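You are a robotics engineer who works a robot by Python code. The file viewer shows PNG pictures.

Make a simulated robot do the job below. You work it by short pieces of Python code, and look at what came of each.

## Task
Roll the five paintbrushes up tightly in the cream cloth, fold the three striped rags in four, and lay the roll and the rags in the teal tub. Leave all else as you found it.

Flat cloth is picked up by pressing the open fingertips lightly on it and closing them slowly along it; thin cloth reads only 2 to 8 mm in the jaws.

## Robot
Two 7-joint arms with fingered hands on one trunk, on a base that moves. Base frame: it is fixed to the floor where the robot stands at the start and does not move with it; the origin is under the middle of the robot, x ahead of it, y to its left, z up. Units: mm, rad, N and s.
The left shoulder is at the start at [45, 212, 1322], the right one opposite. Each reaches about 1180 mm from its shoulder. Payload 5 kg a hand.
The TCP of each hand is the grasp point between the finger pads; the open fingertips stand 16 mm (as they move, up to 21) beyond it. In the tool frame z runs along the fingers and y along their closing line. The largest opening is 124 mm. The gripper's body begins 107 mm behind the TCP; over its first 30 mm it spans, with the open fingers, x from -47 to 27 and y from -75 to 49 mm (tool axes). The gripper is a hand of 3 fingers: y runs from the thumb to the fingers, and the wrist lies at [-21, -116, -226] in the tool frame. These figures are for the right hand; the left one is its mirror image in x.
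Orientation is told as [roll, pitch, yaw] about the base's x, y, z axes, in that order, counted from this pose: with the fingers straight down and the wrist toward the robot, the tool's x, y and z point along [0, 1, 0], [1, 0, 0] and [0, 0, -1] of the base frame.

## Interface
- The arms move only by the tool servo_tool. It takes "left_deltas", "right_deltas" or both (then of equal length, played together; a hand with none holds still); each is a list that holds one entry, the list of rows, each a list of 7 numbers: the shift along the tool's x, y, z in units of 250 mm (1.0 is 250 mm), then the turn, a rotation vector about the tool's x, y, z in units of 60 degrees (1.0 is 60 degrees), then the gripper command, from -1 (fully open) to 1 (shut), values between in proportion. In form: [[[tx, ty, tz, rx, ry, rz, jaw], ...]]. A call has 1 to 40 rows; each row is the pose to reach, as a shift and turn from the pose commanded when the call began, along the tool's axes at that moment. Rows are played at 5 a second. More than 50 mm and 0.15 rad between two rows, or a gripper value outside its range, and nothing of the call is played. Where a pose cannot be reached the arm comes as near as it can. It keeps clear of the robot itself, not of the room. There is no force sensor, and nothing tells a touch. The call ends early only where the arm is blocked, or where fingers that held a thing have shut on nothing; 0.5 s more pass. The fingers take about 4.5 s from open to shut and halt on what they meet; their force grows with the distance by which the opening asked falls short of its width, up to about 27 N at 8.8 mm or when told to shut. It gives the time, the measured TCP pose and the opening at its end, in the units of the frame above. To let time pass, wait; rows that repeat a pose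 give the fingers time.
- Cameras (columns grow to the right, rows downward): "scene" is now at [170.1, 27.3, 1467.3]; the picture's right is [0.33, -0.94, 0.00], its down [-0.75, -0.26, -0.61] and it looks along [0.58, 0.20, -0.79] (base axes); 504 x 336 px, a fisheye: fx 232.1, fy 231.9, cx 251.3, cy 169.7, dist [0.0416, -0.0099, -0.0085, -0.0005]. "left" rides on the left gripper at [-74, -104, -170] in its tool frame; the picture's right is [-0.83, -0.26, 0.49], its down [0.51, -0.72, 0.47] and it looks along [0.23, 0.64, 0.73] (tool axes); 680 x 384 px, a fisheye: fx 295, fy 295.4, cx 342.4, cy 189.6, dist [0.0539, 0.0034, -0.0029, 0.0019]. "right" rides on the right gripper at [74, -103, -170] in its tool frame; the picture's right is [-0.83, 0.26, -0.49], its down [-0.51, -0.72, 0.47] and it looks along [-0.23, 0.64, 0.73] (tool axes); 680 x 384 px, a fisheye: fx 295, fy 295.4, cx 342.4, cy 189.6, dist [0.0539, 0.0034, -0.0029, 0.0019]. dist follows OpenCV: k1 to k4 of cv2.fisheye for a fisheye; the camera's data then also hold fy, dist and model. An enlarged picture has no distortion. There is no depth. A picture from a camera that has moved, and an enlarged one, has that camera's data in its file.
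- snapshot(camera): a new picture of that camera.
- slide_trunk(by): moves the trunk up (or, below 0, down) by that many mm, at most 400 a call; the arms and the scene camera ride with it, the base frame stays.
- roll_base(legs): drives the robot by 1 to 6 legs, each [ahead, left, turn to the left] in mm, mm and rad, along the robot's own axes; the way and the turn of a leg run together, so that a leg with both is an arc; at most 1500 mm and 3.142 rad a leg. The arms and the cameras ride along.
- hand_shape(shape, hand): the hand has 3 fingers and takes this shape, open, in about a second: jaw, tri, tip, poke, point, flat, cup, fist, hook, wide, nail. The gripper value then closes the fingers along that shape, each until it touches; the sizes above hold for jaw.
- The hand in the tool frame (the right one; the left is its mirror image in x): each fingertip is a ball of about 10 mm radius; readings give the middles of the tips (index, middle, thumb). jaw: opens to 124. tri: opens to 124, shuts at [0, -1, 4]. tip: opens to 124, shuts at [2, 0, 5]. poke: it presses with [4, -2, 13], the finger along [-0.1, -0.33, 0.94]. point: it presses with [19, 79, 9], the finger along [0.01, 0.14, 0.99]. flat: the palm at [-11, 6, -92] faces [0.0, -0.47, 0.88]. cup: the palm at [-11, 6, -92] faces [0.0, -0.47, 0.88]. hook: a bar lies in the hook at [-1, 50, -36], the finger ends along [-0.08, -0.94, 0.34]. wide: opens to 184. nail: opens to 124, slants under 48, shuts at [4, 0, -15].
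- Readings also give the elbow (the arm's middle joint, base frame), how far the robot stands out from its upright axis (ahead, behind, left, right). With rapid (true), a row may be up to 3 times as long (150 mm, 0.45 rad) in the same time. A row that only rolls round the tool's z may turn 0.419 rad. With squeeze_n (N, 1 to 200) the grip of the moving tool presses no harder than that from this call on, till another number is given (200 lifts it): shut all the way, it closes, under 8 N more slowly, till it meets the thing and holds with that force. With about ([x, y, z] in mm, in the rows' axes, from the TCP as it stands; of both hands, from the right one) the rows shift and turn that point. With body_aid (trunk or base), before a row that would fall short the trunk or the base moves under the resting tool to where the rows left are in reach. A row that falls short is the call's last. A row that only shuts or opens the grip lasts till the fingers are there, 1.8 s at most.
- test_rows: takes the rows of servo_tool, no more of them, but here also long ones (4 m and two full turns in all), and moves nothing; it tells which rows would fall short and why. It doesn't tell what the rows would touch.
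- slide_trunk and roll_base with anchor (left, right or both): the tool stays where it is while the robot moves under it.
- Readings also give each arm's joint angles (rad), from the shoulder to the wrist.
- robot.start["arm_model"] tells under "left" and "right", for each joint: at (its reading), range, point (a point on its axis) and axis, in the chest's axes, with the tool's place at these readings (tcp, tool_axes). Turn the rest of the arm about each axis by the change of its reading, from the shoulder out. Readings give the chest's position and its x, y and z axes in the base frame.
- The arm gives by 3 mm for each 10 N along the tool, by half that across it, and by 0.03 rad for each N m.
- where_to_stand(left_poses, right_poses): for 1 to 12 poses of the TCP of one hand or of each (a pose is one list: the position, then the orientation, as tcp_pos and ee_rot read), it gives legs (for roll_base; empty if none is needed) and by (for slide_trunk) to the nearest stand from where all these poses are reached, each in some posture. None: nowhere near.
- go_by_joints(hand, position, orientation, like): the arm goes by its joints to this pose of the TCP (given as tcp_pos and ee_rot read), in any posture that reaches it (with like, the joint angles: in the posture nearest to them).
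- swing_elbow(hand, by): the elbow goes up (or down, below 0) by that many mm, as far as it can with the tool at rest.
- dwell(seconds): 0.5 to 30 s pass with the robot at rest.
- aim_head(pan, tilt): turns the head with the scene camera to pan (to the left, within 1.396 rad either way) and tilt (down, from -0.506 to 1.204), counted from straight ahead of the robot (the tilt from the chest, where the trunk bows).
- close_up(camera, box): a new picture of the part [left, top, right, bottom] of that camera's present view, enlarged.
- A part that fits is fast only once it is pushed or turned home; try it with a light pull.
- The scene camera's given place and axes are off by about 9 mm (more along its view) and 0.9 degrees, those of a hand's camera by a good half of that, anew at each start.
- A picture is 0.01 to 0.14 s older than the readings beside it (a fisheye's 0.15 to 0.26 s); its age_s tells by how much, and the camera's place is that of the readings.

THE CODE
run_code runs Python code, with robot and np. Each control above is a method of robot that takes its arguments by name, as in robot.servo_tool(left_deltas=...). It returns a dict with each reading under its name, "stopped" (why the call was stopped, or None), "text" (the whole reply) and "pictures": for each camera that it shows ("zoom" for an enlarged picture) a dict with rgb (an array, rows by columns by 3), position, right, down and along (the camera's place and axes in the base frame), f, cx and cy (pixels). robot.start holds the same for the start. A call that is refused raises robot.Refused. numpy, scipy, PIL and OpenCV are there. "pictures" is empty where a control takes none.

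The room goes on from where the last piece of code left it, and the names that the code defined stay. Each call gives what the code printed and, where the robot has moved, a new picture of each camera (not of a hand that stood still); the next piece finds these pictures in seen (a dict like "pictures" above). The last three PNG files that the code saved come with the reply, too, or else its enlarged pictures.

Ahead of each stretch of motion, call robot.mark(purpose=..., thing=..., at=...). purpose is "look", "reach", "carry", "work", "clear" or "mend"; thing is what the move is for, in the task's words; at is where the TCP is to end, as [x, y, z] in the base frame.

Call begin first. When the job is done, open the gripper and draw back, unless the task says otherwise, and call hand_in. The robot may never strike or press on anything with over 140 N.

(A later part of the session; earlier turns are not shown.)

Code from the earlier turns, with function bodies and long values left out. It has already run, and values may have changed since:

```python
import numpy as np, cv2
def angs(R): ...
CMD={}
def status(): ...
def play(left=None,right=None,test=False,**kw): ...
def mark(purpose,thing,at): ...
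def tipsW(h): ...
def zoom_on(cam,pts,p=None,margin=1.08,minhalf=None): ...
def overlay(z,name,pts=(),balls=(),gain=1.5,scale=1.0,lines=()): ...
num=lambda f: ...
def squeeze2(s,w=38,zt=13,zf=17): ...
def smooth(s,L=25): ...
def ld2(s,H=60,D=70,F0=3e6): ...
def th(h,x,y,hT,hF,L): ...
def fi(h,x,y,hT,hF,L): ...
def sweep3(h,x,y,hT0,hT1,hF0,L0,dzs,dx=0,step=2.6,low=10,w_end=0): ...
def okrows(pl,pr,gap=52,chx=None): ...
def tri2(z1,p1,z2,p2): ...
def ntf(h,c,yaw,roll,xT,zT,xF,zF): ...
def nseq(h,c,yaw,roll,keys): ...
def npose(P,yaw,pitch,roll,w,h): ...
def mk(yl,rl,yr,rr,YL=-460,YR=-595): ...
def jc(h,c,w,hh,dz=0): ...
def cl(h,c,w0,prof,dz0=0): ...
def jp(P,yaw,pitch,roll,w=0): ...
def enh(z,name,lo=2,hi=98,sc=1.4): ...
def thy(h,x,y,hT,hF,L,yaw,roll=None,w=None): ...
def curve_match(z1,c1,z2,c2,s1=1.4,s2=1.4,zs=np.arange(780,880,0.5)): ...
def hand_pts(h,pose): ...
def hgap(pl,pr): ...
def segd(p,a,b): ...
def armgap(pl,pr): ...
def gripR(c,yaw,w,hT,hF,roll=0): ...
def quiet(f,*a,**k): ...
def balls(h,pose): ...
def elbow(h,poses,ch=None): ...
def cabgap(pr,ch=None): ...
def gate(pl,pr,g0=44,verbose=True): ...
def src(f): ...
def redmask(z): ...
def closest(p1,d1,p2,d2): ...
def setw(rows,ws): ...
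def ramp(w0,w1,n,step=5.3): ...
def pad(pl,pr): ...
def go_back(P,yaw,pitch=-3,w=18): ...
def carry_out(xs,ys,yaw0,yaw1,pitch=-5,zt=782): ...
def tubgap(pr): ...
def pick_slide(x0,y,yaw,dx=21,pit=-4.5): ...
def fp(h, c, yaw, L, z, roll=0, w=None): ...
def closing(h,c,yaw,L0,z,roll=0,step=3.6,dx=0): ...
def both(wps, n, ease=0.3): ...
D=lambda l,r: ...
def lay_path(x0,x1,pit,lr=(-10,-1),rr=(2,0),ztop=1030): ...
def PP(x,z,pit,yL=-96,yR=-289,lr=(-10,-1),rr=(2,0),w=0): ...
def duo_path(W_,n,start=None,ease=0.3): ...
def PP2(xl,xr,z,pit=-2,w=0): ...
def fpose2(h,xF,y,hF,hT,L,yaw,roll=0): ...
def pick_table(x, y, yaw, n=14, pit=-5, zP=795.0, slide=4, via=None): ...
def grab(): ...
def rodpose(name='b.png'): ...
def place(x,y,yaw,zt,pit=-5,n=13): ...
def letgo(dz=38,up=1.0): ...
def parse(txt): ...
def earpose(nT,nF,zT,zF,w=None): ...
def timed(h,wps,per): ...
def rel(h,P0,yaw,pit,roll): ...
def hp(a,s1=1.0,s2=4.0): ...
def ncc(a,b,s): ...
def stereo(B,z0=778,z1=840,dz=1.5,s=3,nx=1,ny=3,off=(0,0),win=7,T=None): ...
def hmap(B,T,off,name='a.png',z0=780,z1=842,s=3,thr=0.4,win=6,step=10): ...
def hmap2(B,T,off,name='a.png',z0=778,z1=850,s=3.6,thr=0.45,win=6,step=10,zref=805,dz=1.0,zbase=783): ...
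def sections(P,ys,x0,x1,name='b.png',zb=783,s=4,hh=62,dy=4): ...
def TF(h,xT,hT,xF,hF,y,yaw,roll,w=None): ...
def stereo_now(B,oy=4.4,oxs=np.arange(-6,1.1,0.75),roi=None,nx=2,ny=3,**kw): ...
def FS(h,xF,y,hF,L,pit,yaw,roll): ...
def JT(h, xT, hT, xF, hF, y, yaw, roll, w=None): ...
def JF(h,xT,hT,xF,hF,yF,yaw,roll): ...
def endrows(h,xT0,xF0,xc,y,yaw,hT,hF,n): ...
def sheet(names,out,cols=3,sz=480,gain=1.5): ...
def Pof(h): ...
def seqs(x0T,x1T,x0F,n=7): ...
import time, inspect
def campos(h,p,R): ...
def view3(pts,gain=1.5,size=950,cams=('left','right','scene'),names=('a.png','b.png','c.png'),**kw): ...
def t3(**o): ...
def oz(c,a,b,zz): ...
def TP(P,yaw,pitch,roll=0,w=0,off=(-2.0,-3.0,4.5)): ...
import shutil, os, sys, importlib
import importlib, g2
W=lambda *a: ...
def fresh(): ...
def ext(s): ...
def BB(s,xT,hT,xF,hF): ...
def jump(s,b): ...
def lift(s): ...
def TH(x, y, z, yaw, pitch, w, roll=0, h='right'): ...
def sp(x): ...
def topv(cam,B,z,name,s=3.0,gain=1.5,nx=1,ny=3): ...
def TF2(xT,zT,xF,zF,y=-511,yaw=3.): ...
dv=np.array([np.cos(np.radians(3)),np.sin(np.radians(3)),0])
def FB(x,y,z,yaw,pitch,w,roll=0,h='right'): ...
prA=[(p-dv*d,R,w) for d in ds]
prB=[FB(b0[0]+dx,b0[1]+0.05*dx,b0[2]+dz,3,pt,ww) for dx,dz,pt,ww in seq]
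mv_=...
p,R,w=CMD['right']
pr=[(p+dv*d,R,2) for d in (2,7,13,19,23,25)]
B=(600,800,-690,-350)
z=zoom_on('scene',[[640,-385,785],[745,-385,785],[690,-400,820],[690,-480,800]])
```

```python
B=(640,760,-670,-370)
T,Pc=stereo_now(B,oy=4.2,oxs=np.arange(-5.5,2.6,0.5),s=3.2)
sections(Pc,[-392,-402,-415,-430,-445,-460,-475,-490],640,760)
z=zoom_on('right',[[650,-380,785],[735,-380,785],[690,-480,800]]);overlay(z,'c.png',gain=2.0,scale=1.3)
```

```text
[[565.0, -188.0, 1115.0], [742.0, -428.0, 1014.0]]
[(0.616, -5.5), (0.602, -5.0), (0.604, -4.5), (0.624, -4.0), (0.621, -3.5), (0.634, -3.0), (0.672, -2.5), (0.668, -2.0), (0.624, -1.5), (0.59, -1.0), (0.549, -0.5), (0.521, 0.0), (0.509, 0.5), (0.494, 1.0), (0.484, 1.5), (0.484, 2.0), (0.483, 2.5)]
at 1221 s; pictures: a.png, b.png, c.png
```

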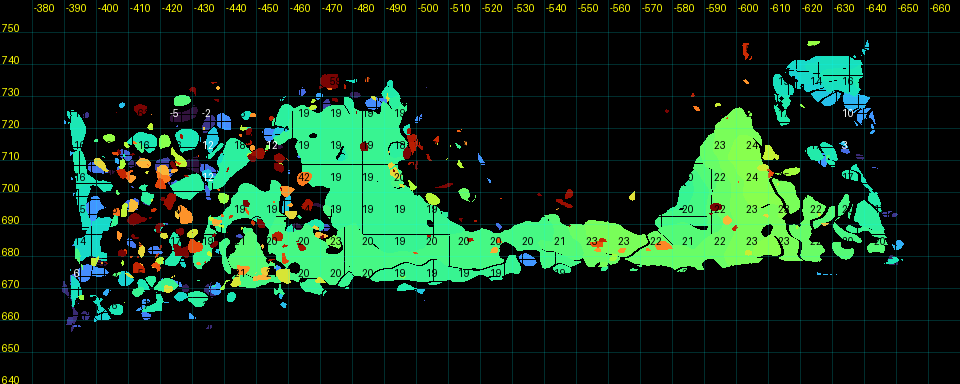

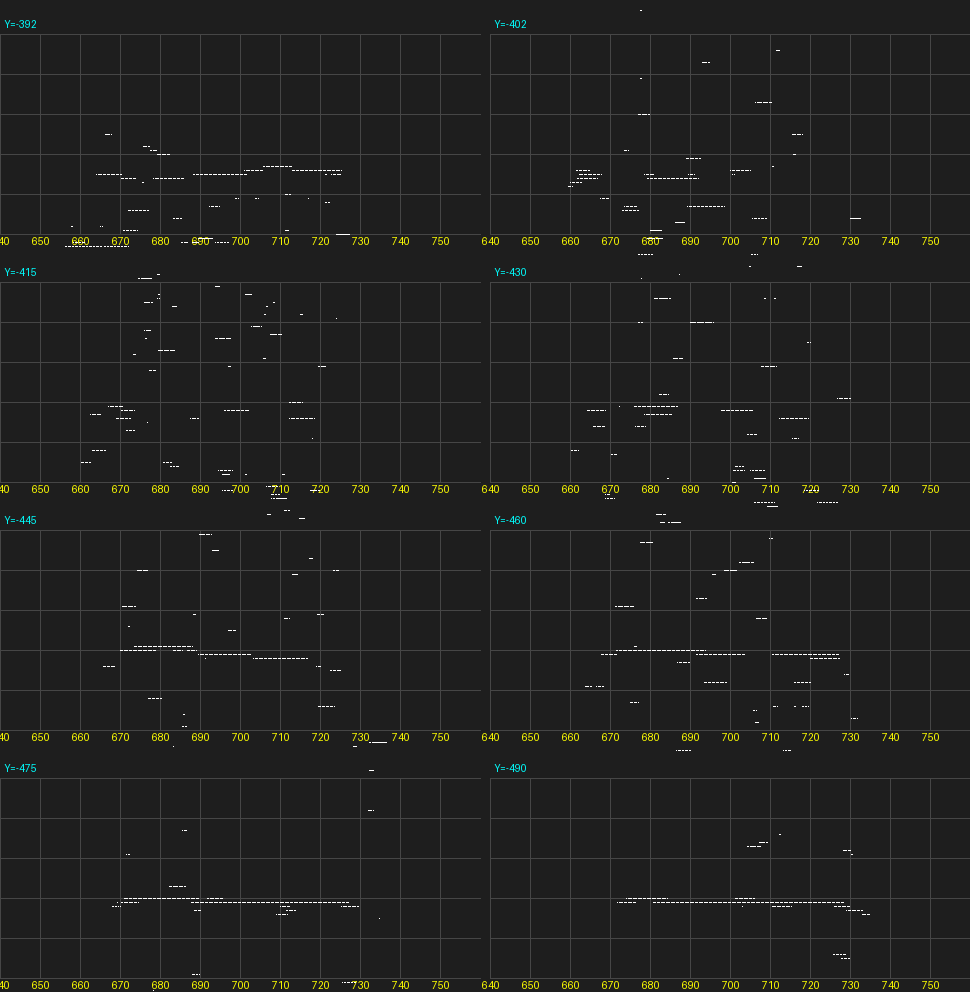

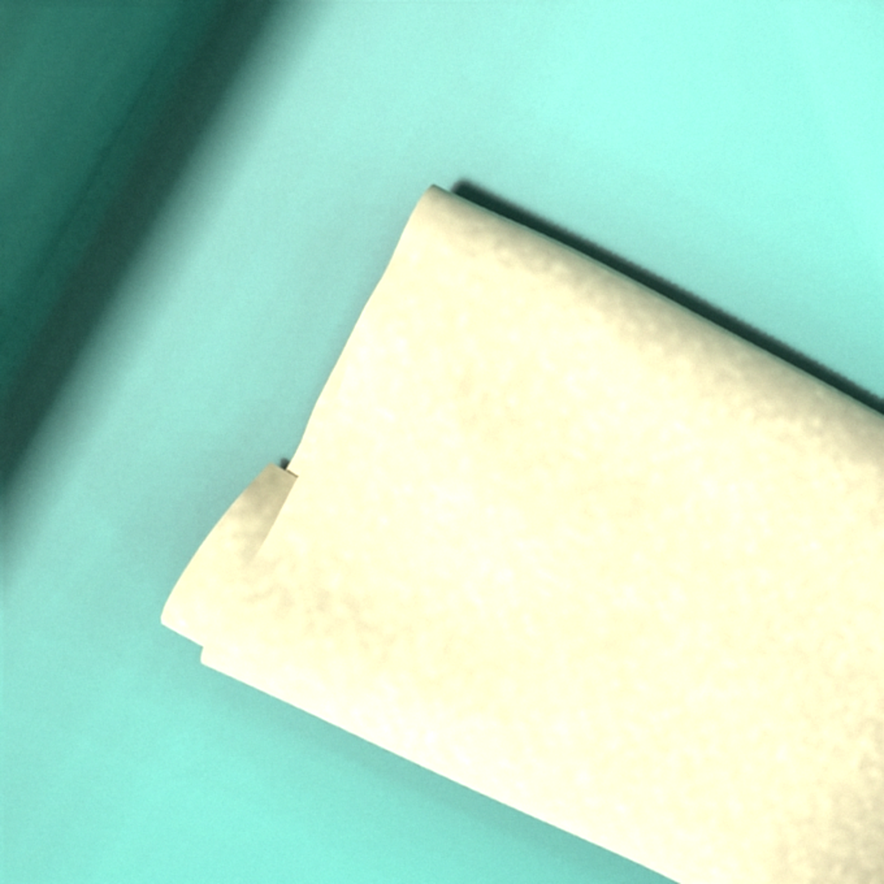

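```python
src=open('simw.py').read()
src=src.replace("s.m=np.r_[np.full(N,18/N),np.full(5,mb),np.full(F,1e9)]","s.m=np.r_[np.full(N,1.6),np.full(5,mb),np.full(F,1e9)];s.mg=np.r_[np.full(N,16/N),np.full(5,mb),np.full(F,1e9)]")
src=src.replace("f[:,:,1]-=s.m*9810","f[:,:,1]-=s.mg*9810")
src=src.replace("k*pen-200*vn","k*pen-700*vn").replace("-1e6*st-100*vt","-1.5e6*st-300*vt").replace("-lim/1e6,lim/1e6","-lim/1.5e6,lim/1.5e6")
src=src.replace("1.2","0.9").replace("mu_f=0.9","mu_f=1.2").replace("2.4+rb","1.8+rb")
src=src.replace("3e6*(L-s.h)+300*","6e6*(L-s.h)+700*")
src=src.replace("s.w-=np.clip(s.w,-s.rf*dt,s.rf*dt)","s.w-=np.clip(s.w,-s.rf*dt,s.rf*dt)")
open('simx.py','w').write(src)
open('h1.py','w').write('''
import numpy as np, copy
from simx import Sim
from scipy.spatial import ConvexHull
from g7 import drawf
RB=6.0
PARS=[dict(mu_t=.3,mu_c=.5,mu_b=.5,mu_f=1.0,kb=.25),dict(mu_t=.4,mu_c=.8,mu_b=.8,mu_f=1.2,kb=.25),dict(mu_t=.3,mu_c=.4,mu_b=.7,mu_f=1.5,kb=.5),dict(mu_t=.45,mu_c=.6,mu_b=.4,mu_f=1.2,kb=.15)]
FAR=np.array([(0,200),(50,200.),(100,200)])
def make(poly,br,pars,N=40,rf=300.):
    B=len(pars); g=lambda k:[p[k] for p in pars]
    s=Sim(B,N,np.zeros(5),mu_t=g('mu_t'),mu_c=g('mu_c'),mu_b=g('mu_b'),mu_f=g('mu_f'),kb=g('kb'),rb=RB,mb=10.,F=3)
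    poly=np.array(poly,float); d=np.r_[0,np.cumsum(np.linalg.norm(np.diff(poly,axis=0),axis=1))]
    t=np.linspace(0,d[-1],N); P=np.stack([np.interp(t,d,poly[:,0]),np.interp(t,d,poly[:,1])],-1)
    s.h=np.linalg.norm(np.diff(P,axis=0),axis=1).mean(); s.L=d[-1]
    s.x[:,:N]=P; s.x[:,N:N+5]=br; s.x[:,N+5:]=FAR; s.rf=rf
    for k in range(40): s.run(0.002); s.v*=0; s.w*=0
    s.run(0.08); s.snap(); return s
def wrap(c,s0,L=256,th=1.9):
    # spiral round the circles c, inner end at arc s0 (counter-clockwise from the bottom front), tail lying on toward +X
    a=np.linspace(-np.pi/2,-np.pi/2+6*np.pi,720); nn=np.stack([np.cos(a),np.sin(a)],-1)
    k=np.argmax(nn@c.T,1); off=RB+0.95+th*(a+np.pi/2)/(2*np.pi); P=c[k]+nn*off[:,None]
    d=np.r_[0,np.cumsum(np.linalg.norm(np.diff(P,axis=0),axis=1))]
    t=np.arange(s0,s0+L,1.0); return np.stack([np.interp(t,d,P[:,0]),np.interp(t,d,P[:,1])],-1)
def row(pars,flap=28,x0=640,L=240):
    c=np.array([(i*12.1,0) for i in range(5)],float)
    P=wrap(c,22+48.4+11-flap,L); z0=P[:,1].min()-0.95
    return make(P+[x0,-z0],c+[x0,-z0],pars)
def metrics(s,x=None):
    x=s.x if x is None else x; out=[]
    for b in range(s.B):
        P=x[b,:s.N]; Bq=x[b,s.N:s.N+5]
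        def wind(c):
            a=np.unwrap(np.arctan2(*(P-c).T[::-1])); return abs(a[-1]-a[0])/2/np.pi
        out.append((wind(Bq.mean(0)),min(wind(c) for c in Bq),np.ptp(P[:,0]),P[:,1].max(),ConvexHull(P).area,np.ptp(Bq[:,0])+2*RB))
    return np.array(out)
def ext(s):
    b=s.br(); P=s.x[:,:s.N]; return P[:,:,0].min(1),b[:,:,0].min(1)-RB,b[:,:,0].max(1)+RB,b[:,:,1].max(1)+RB
def _f(s,a): return np.broadcast_to(np.asarray(a,float),(s.B,))
def J(s,xT,hT,xF,hF):
    f=lambda a:_f(s,a); return np.stack([np.stack([f(xT),f(hT)],-1),np.stack([f(xF),f(hF)],-1),np.stack([f(100),f(200)],-1)],1)
def PD(s,x,h):
    f=lambda a:_f(s,a); return np.stack([np.stack([f(x)+d,f(h)+0.03*d],-1) for d in (0,8.5,17)],1)
def go(s,wps,v=70.,snap=True):
    for w in wps:
        d=np.linalg.norm(w-s.x[:,s.N+5:],axis=-1).max(); s.run(max(d/v,0.02),w)
    if snap: s.snap()
def jump(s,b,dz=22): s.setf(b+np.array([0,dz])); s.run(0.18,b)
def up(s,d=(0,22,0,22,0,22),snap=True):
    s.run(0.18,s.x[:,s.N+5:]+np.array(d,float).reshape(3,2)); s.setf(FAR); s.run(0.15)
    if snap: s.snap()
def padstroke(s,dl=2.5,ln=70,snap=True):
    n,r,f,H=ext(s); b=s.br(); top=b[:,:,1]>b[:,:,1].max(1,keepdims=True)-4; xr=np.where(top,b[:,:,0],1e9).min(1)
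    h=H+3.6+10-dl; jump(s,PD(s,xr-12,h)); go(s,[PD(s,xr-12+ln/2,h)],snap=snap); go(s,[PD(s,xr-12+ln,h)],snap=False); up(s)
''')
import simx,h1; importlib.reload(simx); importlib.reload(h1)
t0=time.time()
c=np.array([(-12.1,0),(0,0),(12.1,0),(-6.05,10.5),(6.05,10.5)])
P=h1.wrap(c,24,256); z0=P[:,1].min()
# tight heap, flap end at the far shoulder, tail leaving at the bottom toward +X
k=np.nonzero((np.arange(256)>150)&(P[:,1]<P[150:,1].min()+0.3))[0][0]; P[k:,0]=P[k,0]+np.arange(256-k); P[k:,1]=P[k,1]; z0=P[:,1].min()-0.95
s=h1.make(P+[640,-z0],c+[640,-z0],h1.PARS*3)
dl=np.repeat([1.5,3,5],4)
for i in range(3): h1.padstroke(s,dl)
print(time.time()-t0); print(h1.metrics(s).round(2)); s.draw('a.png',sc=1.5,w=120,hh=52)
```

```text
18.30089521408081
[[  2.2   2.1  44.   31.5 123.   35.9]
 [  2.2   2.1  47.8  30.9 130.3  35.2]
 [  2.2   2.1  35.8  42.7 124.1  29.3]
 [  2.    1.9  66.8  29.6 158.6  40.1]
 [  2.1   2.1  50.5  30.8 132.1  35.5]
 [  2.1   2.1  53.6  31.7 141.4  34.6]
 [  2.1   2.1  51.2  30.2 132.1  35.8]
 [  2.1   2.   54.8  29.3 138.8  35.8]
 [  2.1   2.1  53.   30.4 134.4  35.7]
 [  2.1   2.1  50.2  32.2 136.   35.4]
 [  2.    2.   55.7  30.7 140.9  37.3]
 [  2.    2.   52.7  30.1 143.1  40.3]]
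at 1221 s; pictures: a.png
```

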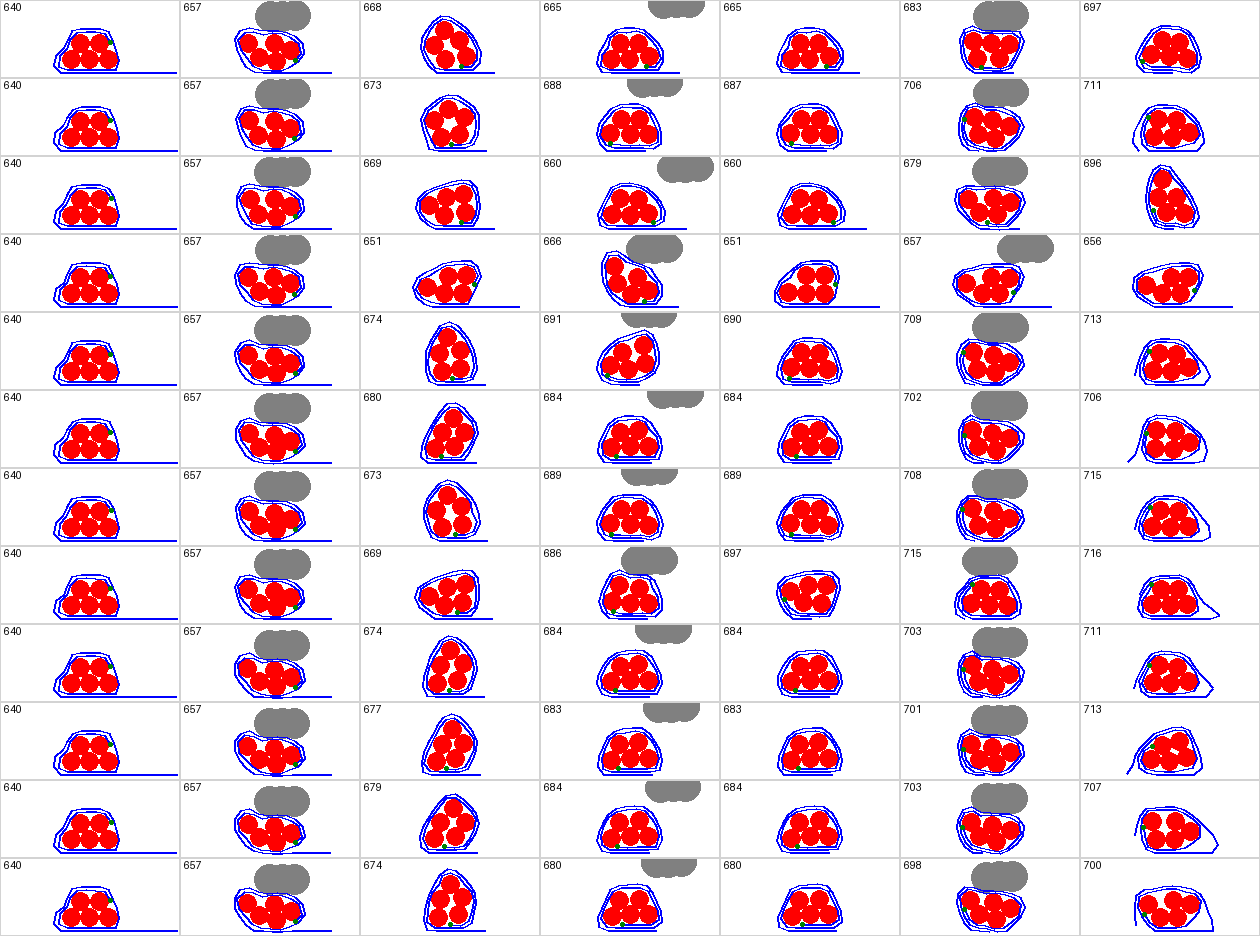

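```python
open('h2.py','w').write('''
from h1 import *
def squeeze(s,Q,snaps=(1,2,3)):
    # Q: B x K x 4 : thumb x from row rear, thumb h, finger x from row front, finger h
    n,r,f,H=ext(s); Q=np.broadcast_to(Q,(s.B,)+Q.shape[-2:])
    W=[J(s,r+Q[:,k,0],Q[:,k,1],f+Q[:,k,2],Q[:,k,3]) for k in range(Q.shape[1])]
    jump(s,W[0])
    for k in range(1,len(W)): go(s,[W[k]],v=45,snap=k in snaps)
    up(s,(-6,20,6,20,0,0))
def wave(s,cl=2.0,back=22):
    n,r,f,H=ext(s); h=H+3.6+10+cl
    jump(s,PD(s,f+6,h-6)); go(s,[PD(s,f-4,h),PD(s,r-back,h)],snap=False); up(s,(-10,10)*3)
''')
import h2; importlib.reload(h2)
t0=time.time()
Qs=np.array([
 [[-16,12,16,12],[0,14,12,12],[9,20,12,12],[18,32,12,12]],
 [[-16,12,16,12],[-1,13,1,13],[3,24,-3,24],[12,35,-12,35]],
 [[-14,17,16,12],[-11,17,-11,13],[-11,17,-15,24],[-11,17,-26,36]]],float)
for fl,nm in ((28,'a.png'),(55,'b.png')):
    s=h1.row(h1.PARS*3,flap=fl)
    h2.squeeze(s,np.repeat(Qs,4,0)); h2.wave(s)
    for i in range(2): h1.padstroke(s,2.5,snap=False)
    print(time.time()-t0); print(h1.metrics(s).round(2)); s.draw(nm,sc=1.4,w=110,hh=52)
```

```text
21.180436372756958
[[  1.4   1.1  67.7  19.4 154.1  60.6]
 [  1.3   1.1  70.5  19.8 158.8  59.8]
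 [  1.4   1.1  67.8  24.4 155.4  54.1]
 [  1.4   1.1  68.6  21.4 156.5  59.3]
 [  1.    1.   78.5  22.6 175.9  61.8]
 [  1.    0.5 143.4  15.1 295.7  87.3]
 [  1.5   1.   67.5  25.2 159.2  56.7]
 [  1.3   1.1  71.9  22.  162.4  58.3]
 [  1.5   1.1  65.9  24.1 151.9  54.7]
 [  1.7   1.1  68.5  26.1 158.3  50.3]
 [  0.9   0.8  71.8  18.9 162.1  65.9]
 [  1.3   1.1  68.8  19.  157.4  58.8]]
43.20457887649536
[[  1.5   1.1  63.2  28.7 155.2  55.7]
 [  1.5   1.3  72.   17.2 161.6  64.6]
 [  1.2   1.   86.2  25.8 193.2  54.7]
 [  1.6   1.1  71.9  18.9 160.8  59.9]
 [  1.5   1.1  72.   19.  162.7  59.9]
 [  1.5   0.9  82.4  21.2 179.9  60.3]
 [  1.    1.   68.6  27.2 164.5  50.5]
 [  1.4   1.1  75.5  18.8 166.1  60.5]
 [  1.5   1.5  65.3  23.8 152.6  54.5]
 [  1.5   1.2  66.5  25.4 160.8  53.8]
 [  1.4   1.1  67.5  27.  162.5  51.1]
 [  1.5   1.1  75.9  18.8 169.7  59.9]]
at 1221 s; pictures: a.png, b.png
```

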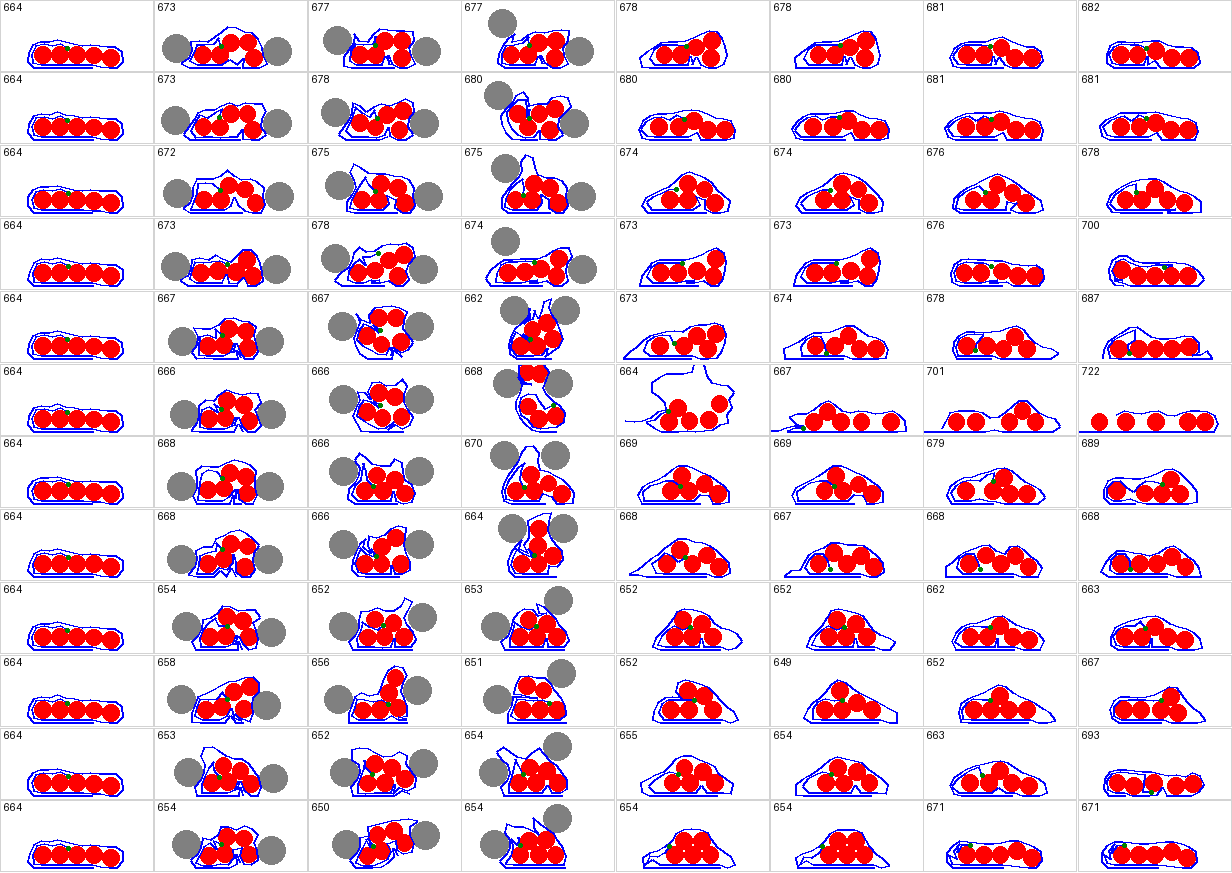

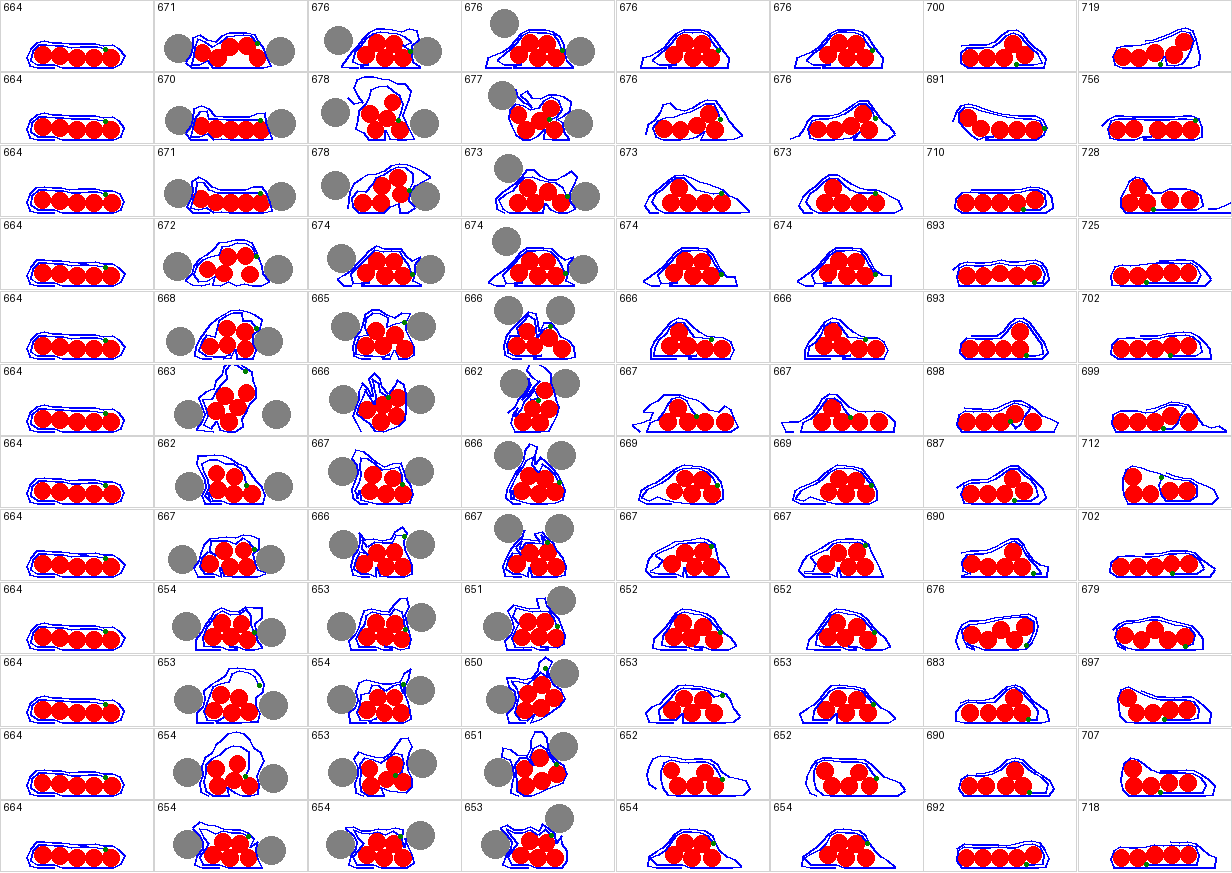

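```python
open('h3.py','w').write('''
from h1 import *
def openheap(pars,tongue,x0=630,L=240):
    c=np.array([(-12.1,0),(0,0),(12.1,0),(-6.05,10.5),(6.05,10.5)]); z=RB+1.9
    a=np.linspace(0,1.5*np.pi,200); nn=np.stack([np.cos(a),np.sin(a)],-1); P=c[np.argmax(nn@c.T,1)]+nn*(RB+0.95)
    x=P[0,0]
    if tongue>0: pre=np.array([(x+2+tongue,-z+2.9),(x+2,-z+2.9),(x+0.3,-z+4.5)])
    else: pre=np.array([(x,-z+3)])
    P=np.vstack([pre,P]); d=np.r_[0,np.cumsum(np.linalg.norm(np.diff(P,axis=0),axis=1))]
    P=np.vstack([P,P[-1]+[L-d[-1]+max(0,-tongue),0]]); d=np.r_[0,np.cumsum(np.linalg.norm(np.diff(P,axis=0),axis=1))]
    t=np.linspace(max(0,-tongue),d[-1],241); P=np.stack([np.interp(t,d,P[:,0]),np.interp(t,d,P[:,1])],-1)
    return make(P+[x0,z],c+[x0,z],pars)
''')
import h3; importlib.reload(h3)
t0=time.time()
for tg,nm in ((-4,'a.png'),(8,'b.png'),(25,'c.png')):
    s=h3.openheap(h1.PARS*2,tg); dl=np.repeat([1.0,3.0],4)
    for i in range(3): h1.padstroke(s,dl,snap=(i==0))
    print(tg,time.time()-t0); print(h1.metrics(s).round(2)); s.draw(nm,sc=1.5,w=120,hh=48)
```

```text
-4 10.254061937332153
[[  1.    1.  176.3  25.7 369.2  36. ]
 [  1.    1.  176.3  25.7 369.2  36. ]
 [  1.    1.  176.3  25.8 369.2  36. ]
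 [  1.    1.  176.4  25.6 369.3  36. ]
 [  1.    1.  123.   18.2 256.7  59.5]
 [  1.3   1.  123.2  16.8 256.9  59.9]
 [  1.    1.  139.3  21.9 290.4  57.7]
 [  1.    1.  124.   16.8 259.3  65.2]]
8 20.22038173675537
[[  1.    1.  163.   25.8 342.7  36. ]
 [  1.    1.  162.8  25.7 342.5  36. ]
 [  1.    1.  162.9  25.9 342.6  36. ]
 [  1.    1.  163.1  25.7 342.7  36. ]
 [  1.1   1.  132.1  27.7 278.8  48.1]
 [  1.2   1.  132.2  28.8 279.1  47. ]
 [  1.4   1.3 106.6  26.9 231.5  48. ]
 [  1.5   1.4  91.3  26.9 201.7  48. ]]
25 31.101884126663208
[[  1.    1.  146.3  25.4 309.9  36. ]
 [  1.    1.  146.1  25.4 309.6  36. ]
 [  1.    1.  146.2  25.5 309.9  36. ]
 [  1.    1.  146.3  25.3 309.9  36. ]
 [  1.1   1.  111.7  30.2 241.3  49. ]
 [  1.1   1.  114.6  30.7 247.2  47.4]
 [  1.    1.  122.2  21.1 255.9  57.7]
 [  1.1   1.  115.7  29.  247.1  47.5]]
at 1221 s; pictures: a.png, b.png, c.png
```

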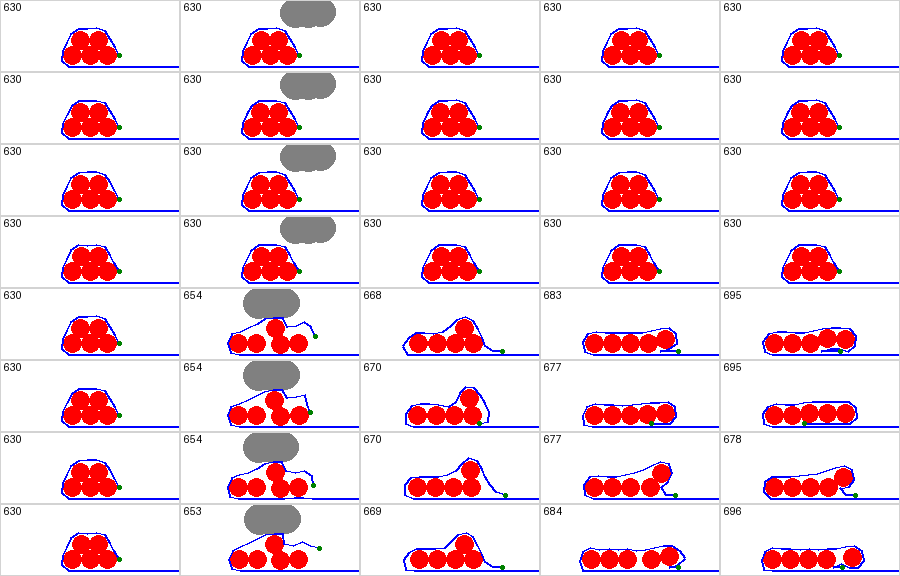

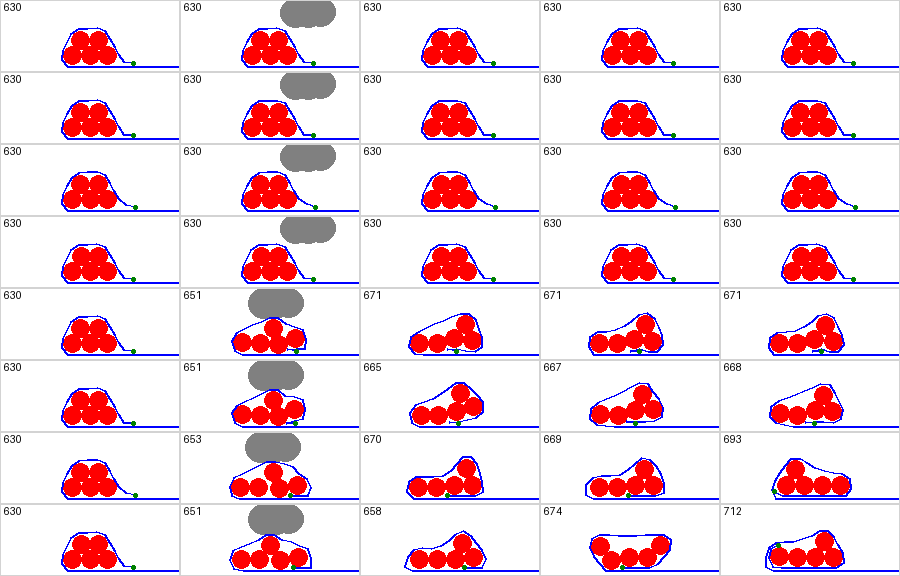

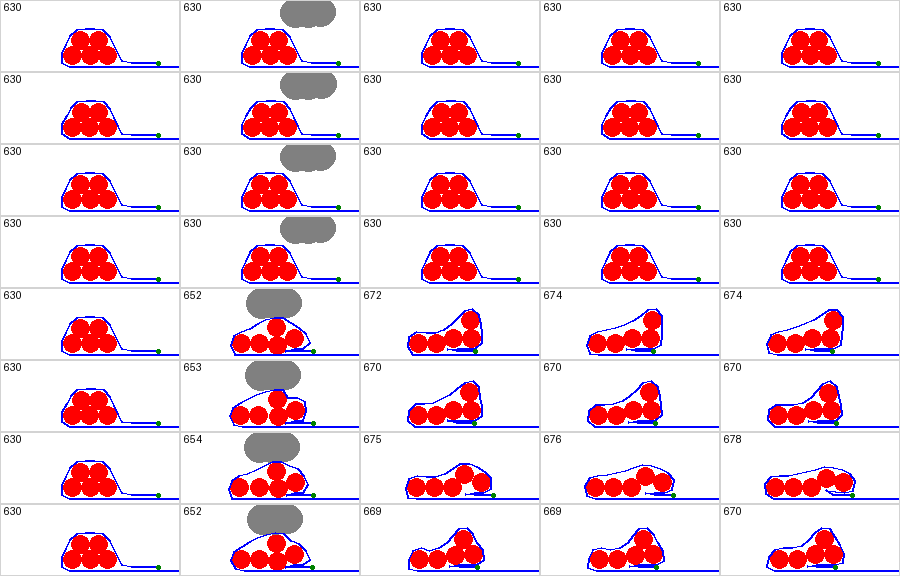

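```python
open('cem.py','w').write('''
import os; os.environ['OMP_NUM_THREADS']='1'; os.environ['OPENBLAS_NUM_THREADS']='1'
import sys, pickle, time
from h1 import *
def openrow(pars,fl,x0=630,L=240):
    c=np.array([(i*12.1,0) for i in range(5)],float); z=RB+1.9
    a=np.linspace(0,1.5*np.pi,200); nn=np.stack([np.cos(a),np.sin(a)],-1); P=c[np.argmax(nn@c.T,1)]+nn*(RB+0.95)
    x=P[0,0]; P=np.vstack([[(x+3+max(fl,0.5),-z+2.9),(x+3,-z+2.9),(x+0.8,-z+4.5)],P]); d=np.r_[0,np.cumsum(np.linalg.norm(np.diff(P,axis=0),axis=1))]
    P=np.vstack([P,P[-1]+[L-d[-1],0]]); return make(P+[x0,z],c+[x0,z],pars)
def play(s,X,snap=False):
    n,r,f,H=ext(s); Q=X[:,2:].reshape(s.B,-1,4)
    W=[J(s,r-15,np.maximum(X[:,0],11.5),f+15,np.maximum(X[:,1],12.5))]
    for k in range(Q.shape[1]):
        xT=r+Q[:,k,0];hT=np.maximum(Q[:,k,1],11.5);xF=f+Q[:,k,2];hF=np.maximum(Q[:,k,3],12.5)
        xF=np.maximum(xF,xT+np.sqrt(np.maximum(44**2-(hT-hF)**2,28**2)))
        W.append(J(s,xT,hT,xF,hF))
    jump(s,W[0])
    for w in W[1:]: s.run(0.5,w); (s.snap() if snap else None)
    up(s,(0,22,8,22,0,0),snap=snap)
    for i in range(2):
        n,r,f,H=ext(s); b=s.br(); top=b[:,:,1]>b[:,:,1].max(1,keepdims=True)-4; xr=np.where(top,b[:,:,0],1e9).min(1)
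        h=np.minimum(H,27)+2.7+10-3; jump(s,PD(s,xr-14,h)); s.run(0.65,PD(s,xr+46,h)); up(s,snap=snap)
def cost(s):
    m=metrics(s); P=s.x[:,:s.N]; hi=P[:,:,1]>5.5
    w=np.where(hi,P[:,:,0],-1e9).max(1)-np.where(hi,P[:,:,0],1e9).min(1)
    return m[:,5]*0.5+w+40*np.clip(1.15-m[:,1],0,0.5)/0.15, m, w
def init(mode,pars):
    return {'open':lambda:openrow(pars,6),'closed':lambda:row(pars,flap=55)}[mode]()
if __name__=='__main__':
    mode=sys.argv[1]; rng=np.random.default_rng(1); K=14
    mu=np.array([15,13, -11,15,-14,13, -2,24,-12,13, 12,32,0,13.]); sd=np.array([3,2, 6,4,7,3, 7,6,7,3, 9,6,9,3.])
    s0=init(mode,PARS*K); log=[]
    for it in range(40):
        X=mu+sd*rng.standard_normal((K,len(mu))); X[0]=mu
        s=copy.deepcopy(s0); play(s,np.repeat(X,4,0)); c=np.nan_to_num(cost(s)[0],nan=200).clip(0,160).reshape(K,4); log+=[(it,x,cc) for x,cc in zip(X,c)]
        pool=sorted([l for l in log if l[0]>=it-2],key=lambda l:l[2].mean())[:8]; E=np.array([l[1] for l in pool])
        mu=0.5*mu+0.5*E.mean(0); sd=0.75*sd+0.25*np.maximum(E.std(0),1.2)
        pickle.dump((mu,sd,log),open('cem_%s.pk'%mode,'wb'))
''')
import subprocess
PR=[subprocess.Popen([sys.executable,'cem.py',m],stdout=open('cem_%s.log'%m,'w'),stderr=subprocess.STDOUT) for m in ('open','closed')]
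time.sleep(100)
import pickle
for m in ('open','closed'):
    print(open('cem_%s.log'%m).read())
    if os.path.exists('cem_%s.pk'%m):
        mu_,sd_,lg=pickle.load(open('cem_%s.pk'%m,'rb')); print(m,len(lg),np.round([l[2].mean() for l in lg]))
```

```text
open 28 [139. 104. 147. 106. 109. 131. 145. 140. 117. 116. 132. 129. 119. 130. 113. 108. 129. 142. 102. 137. 114. 124. 112. 125. 128. 118. 140. 118.]

closed 14 [108.  96. 128.  98. 137. 121. 117. 119. 112. 123. 127. 104. 100. 108.]
at 1221 s; pictures: none, as the robot has not moved
```

```python
def prog(ms=('open','closed')):
    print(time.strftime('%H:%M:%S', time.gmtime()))
    for m in ms:
        mu_,sd_,lg=pickle.load(open('cem_%s.pk'%m,'rb')); its=sorted(set(l[0] for l in lg))
        print(m,[int(np.mean([l[2].mean() for l in lg if l[0]==i])) for i in its]); print(' mu',mu_.round(),'\n sd',sd_.round(1))
        for l in sorted(lg,key=lambda l:l[2].mean())[:4]: print('  ',l[0],l[1].round(),l[2].round())
time.sleep(280); prog()
```

```text
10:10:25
open [126, 122, 125, 122, 120, 119, 114, 117, 120, 112]
 mu [ 15.  12. -14.  12. -20.  12.  -8.  24.  -5.  14.   2.  32.   2.  12.] 
 sd [ 1.3  1.5  4.2  2.3  3.4  1.3  3.1  2.7  5.6  1.5 10.9  3.6  8.9  1.9]
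   6 [ 15.  12. -18.  10. -18.  11.  -4.  27. -13.  14.  26.  33.  14.  14.] [121.  70.  70.  70.]
   9 [ 15.  13. -16.  12. -17.  12.  -8.  23.  -7.  11.   9.  28.   3.  10.] [ 88.  72. 108.  64.]
   7 [ 16.  15. -15.  16. -23.  13.  -8.  23. -10.  14.  -2.  34.   6.  14.] [ 69.  75. 136.  72.]
   9 [ 18.  11. -16.  13. -18.  12.  -9.  23. -10.  15. -23.  37.  -3.  10.] [129.  74.  77.  76.]
closed [114, 115, 114, 113, 118, 113, 111]
 mu [ 15.  13. -12.  16. -15.  14.  -7.  26.  -8.  11.   5.  28.   7.  14.] 
 sd [1.9 1.8 3.3 2.6 4.5 1.7 8.9 6.9 5.  2.7 9.3 5.8 8.7 1.6]
   1 [ 15.  14.  -7.  12. -20.  14. -20.  41. -16.  11.  20.  30. -13.  14.] [ 78.  99. 101.  84.]
   3 [ 16.  10. -12.   8. -15.  12. -21.  26.  -1.  13.  22.  29. -15.  14.] [105.  79.  98.  93.]
   2 [ 14.  14. -11.  14. -17.  13.  -3.  26. -12.  13.  11.  30.   3.  13.] [111.  96.  84.  86.]
   4 [ 15.  13. -11.  19. -10.  15. -13.  39.  -8.  11.   6.  26.  20.  14.] [ 93. 101.  90.  95.]
at 1221 s; pictures: none, as the robot has not moved
```

```python
time.sleep(280); prog()
```

```text
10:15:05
open [126, 122, 125, 122, 120, 119, 114, 117, 120, 112, 114, 111, 110, 104, 110, 101, 111]
 mu [ 16.  12. -17.   9. -18.  12.  -7.  23.  -3.  14.  14.  33.   4.  12.] 
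 sd [1.3 1.2 2.8 1.4 2.  1.4 2.1 1.8 3.7 1.3 8.7 2.4 7.5 1.7]
   14 [ 16.  13. -18.   9. -19.  11.  -4.  24.  -5.  16.  20.  34.   3.  13.] [117.  68.  73.  68.]
   6 [ 15.  12. -18.  10. -18.  11.  -4.  27. -13.  14.  26.  33.  14.  14.] [121.  70.  70.  70.]
   15 [ 17.  13. -15.   8. -20.  14.  -9.  23.  -5.  12.   2.  34.  -1.  16.] [ 84.  77. 101.  71.]
   9 [ 15.  13. -16.  12. -17.  12.  -8.  23.  -7.  11.   9.  28.   3.  10.] [ 88.  72. 108.  64.]
closed [114, 115, 114, 113, 118, 113, 111, 107, 110, 110, 107, 103]
 mu [ 16.  13. -12.  16. -14.  13. -14.  27.  -7.  10. -12.  31.  11.  13.] 
 sd [1.6 1.5 3.1 2.  3.6 1.4 5.2 5.1 3.9 1.7 8.4 5.6 6.4 1.3]
   1 [ 15.  14.  -7.  12. -20.  14. -20.  41. -16.  11.  20.  30. -13.  14.] [ 78.  99. 101.  84.]
   11 [ 16.  14. -10.  17. -18.  12. -21.  28.  -6.  11. -19.  25.  19.  14.] [ 90.  89.  87. 102.]
   9 [ 17.  11. -11.  15. -12.  14.  -5.  23.  -8.  10. -16.  34.  11.  12.] [ 89.  89. 104.  86.]
   3 [ 16.  10. -12.   8. -15.  12. -21.  26.  -1.  13.  22.  29. -15.  14.] [105.  79.  98.  93.]
at 1221 s; pictures: none, as the robot has not moved
```

```python
for q in PR: q.kill()
p,R,w=CMD['right']
ds=[2,7,14,22,30,38,46,54,62,70,78,85,90,93]
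pr=[(p-dv*d,R,2) for d in ds]
gate([tuple(CMD['left'])],pr)
mark('mend','roll of paintbrushes',pr[-1][0])
r=play(None,pr)
status(); print(tipsW('right'))
time.sleep(1.0)
B=(590,790,-690,-350)
topv('left',B,795,'a.png'); topv('right',B,795,'b.png')
z=zoom_on('left',[[600,-385,785],[735,-385,785],[660,-400,820],[660,-430,800]]);overlay(z,'c.png',gain=1.5,scale=1.4)
```

```text
left err 0.0 margin [1.18, 0.76, 0.66, 0.91, 1.69, 1.39, 2.31] elbowY 280.0 wristY -126.0 max dw 0.0
right err 0.2 margin [1.72, 0.88, 1.79, 0.69, 1.93, 0.36, 2.84] elbowY -520.0 wristY -531.0 max dw 0
camgap 278 | hgap 136 arm 220 cab 360 -> True
left W [ 669.9 -244.3  937. ] ypr [-56.7   0.2  -4.8] w 39.8 | cmd-meas [ 0.1 -0.7 -2. ] [-0.3  0.  -0.3] elbow [ 551.  280. 1314.] q [1.79, 0.35, -1.91, 1.61, 1.17, -0.63, 0.7]
right W [ 615.9 -512.4  820.2] ypr [ 2.8 42.  -0.1] w 0.0 | cmd-meas [ 0.  -0.3 -0.3] [0.  0.  0.2] elbow [ 240. -523. 1093.] q [1.04, 0.69, -0.74, 1.16, 0.94, -1.64, -0.0]
t 1224.6 stopped None trunk [-528.0, 35.0]
[[ 616.2 -507.9  812.6]
 [ 617.5 -528.7  813.7]
 [ 612.8 -517.8  822.4]]
at 1225 s; pictures: scene, right, a.png, b.png, c.png
```

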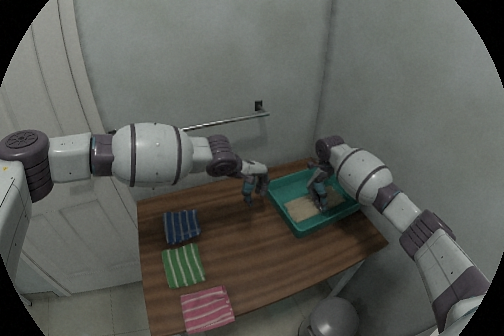

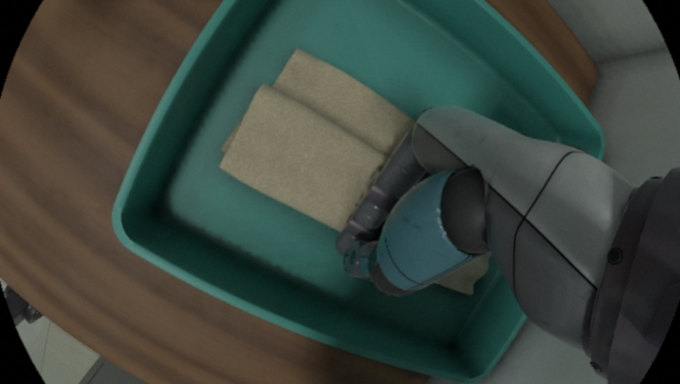

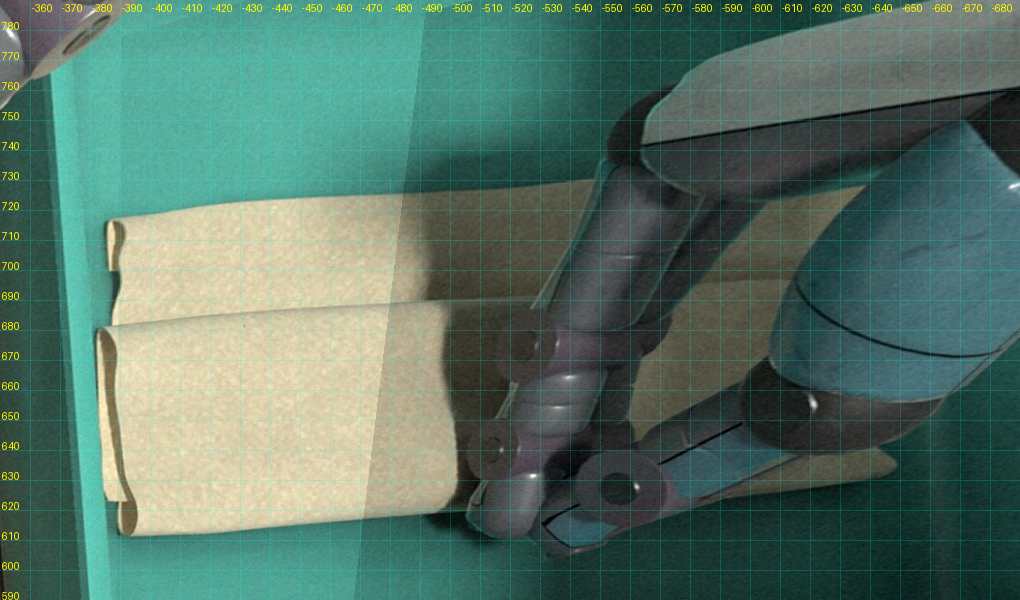

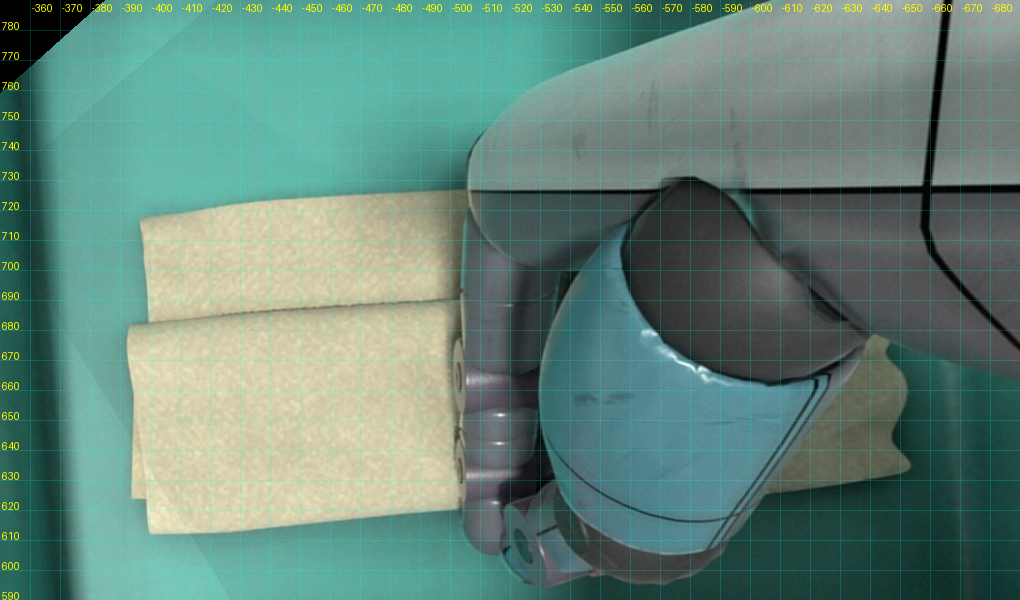

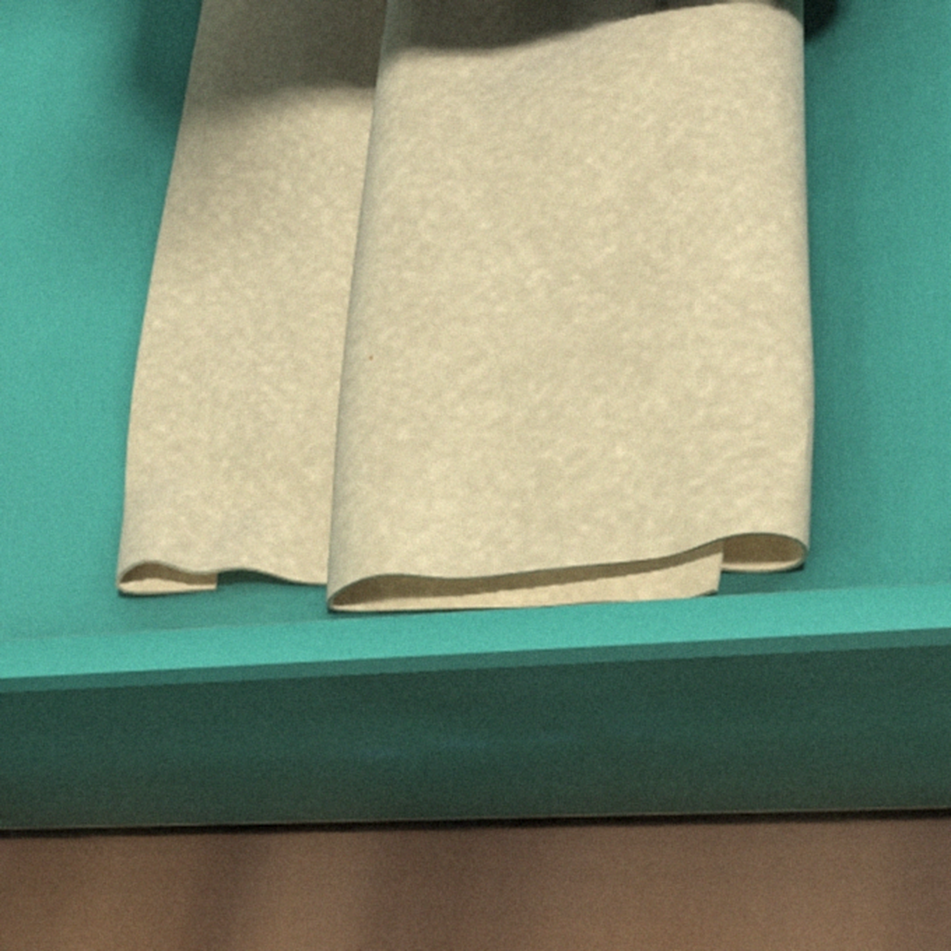

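```python
p0,R0_,_=CMD['right']; b=balls('right',CMD['right']); print(b.round(1))
end=TF2(700.3,800.8,722.3,797.7,y=-512,yaw=4.5); print(angs(end[1]),end[2])
fe=balls('right',end)[:2].mean(0); pe=angs(end[1])[1]
wp=[FB(626,-515,822,3,40,2),FB(665,-514,832,3.5,26,2),FB(708,-514,826,4,8,2),FB(fe[0],fe[1],812,4.5,pe+1,2),(end[0]+np.array([0,0,4]),end[1],2),(end[0],end[1],2)]
pr=timed('right',wp,[2,3,4,3,2,2])
print(np.round([balls('right',q)[2] for q in pr]))
gate([tuple(CMD['left'])],pr)
mark('mend','roll of paintbrushes',pr[-1][0])
r=play(None,pr)
status(); print(tipsW('right'))
time.sleep(0.7)
z=zoom_on('left',[[660,-505,785],[750,-505,785],[700,-505,860]]);overlay(z,'a.png',balls=tipsW('right'),gain=1.7,scale=1.4)
topv('left',(590,790,-690,-350),792,'b.png')
```

```text
[[ 620.6 -503.4  809.2]
 [ 622.3 -528.4  808.9]
 [ 605.1 -513.3  825. ]]
[4.5 8.  0. ] 2.2847004913694064
[[ 605. -513.  832.]
 [ 609. -512.  837.]
 [ 618. -512.  841.]
 [ 631. -512.  843.]
 [ 645. -512.  843.]
 [ 657. -512.  841.]
 [ 668. -512.  838.]
 [ 677. -512.  834.]
 [ 685. -512.  830.]
 [ 692. -512.  826.]
 [ 697. -513.  821.]
 [ 700. -513.  817.]
 [ 701. -513.  811.]
 [ 700. -513.  807.]
 [ 700. -513.  805.]
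 [ 700. -513.  803.]]
left err 0.0 margin [1.18, 0.76, 0.66, 0.91, 1.69, 1.39, 2.31] elbowY 280.0 wristY -126.0 max dw 0.0
right err 0.3 margin [1.93, 1.1, 1.83, 1.13, 1.91, 0.36, 2.96] elbowY -546.0 wristY -540.0 max dw 0.0
camgap 268 | hgap 143 arm 239 cab 296 -> True
left W [ 669.9 -244.4  936.8] ypr [-56.7   0.2  -4.8] w 39.8 | cmd-meas [ 0.1 -0.6 -1.8] [-0.3  0.  -0.3] elbow [ 551.  280. 1314.] q [1.79, 0.35, -1.91, 1.61, 1.17, -0.63, 0.7]
right W [ 711.9 -511.8  804.6] ypr [4.4 8.2 0.2] w 0.0 | cmd-meas [ 0.  -0.1  0.3] [-0.2 -0.2  0.1] elbow [ 189. -532. 1063.] q [0.89, 0.73, -0.59, 1.29, 0.91, -1.08, -0.04]
t 1228.3 stopped None trunk [-528.0, 35.0]
[[ 708.3 -497.7  803.2]
 [ 719.3 -527.   799.2]
 [ 716.6 -513.2  805.7]]
at 1228 s; pictures: scene, right, a.png, b.png
```

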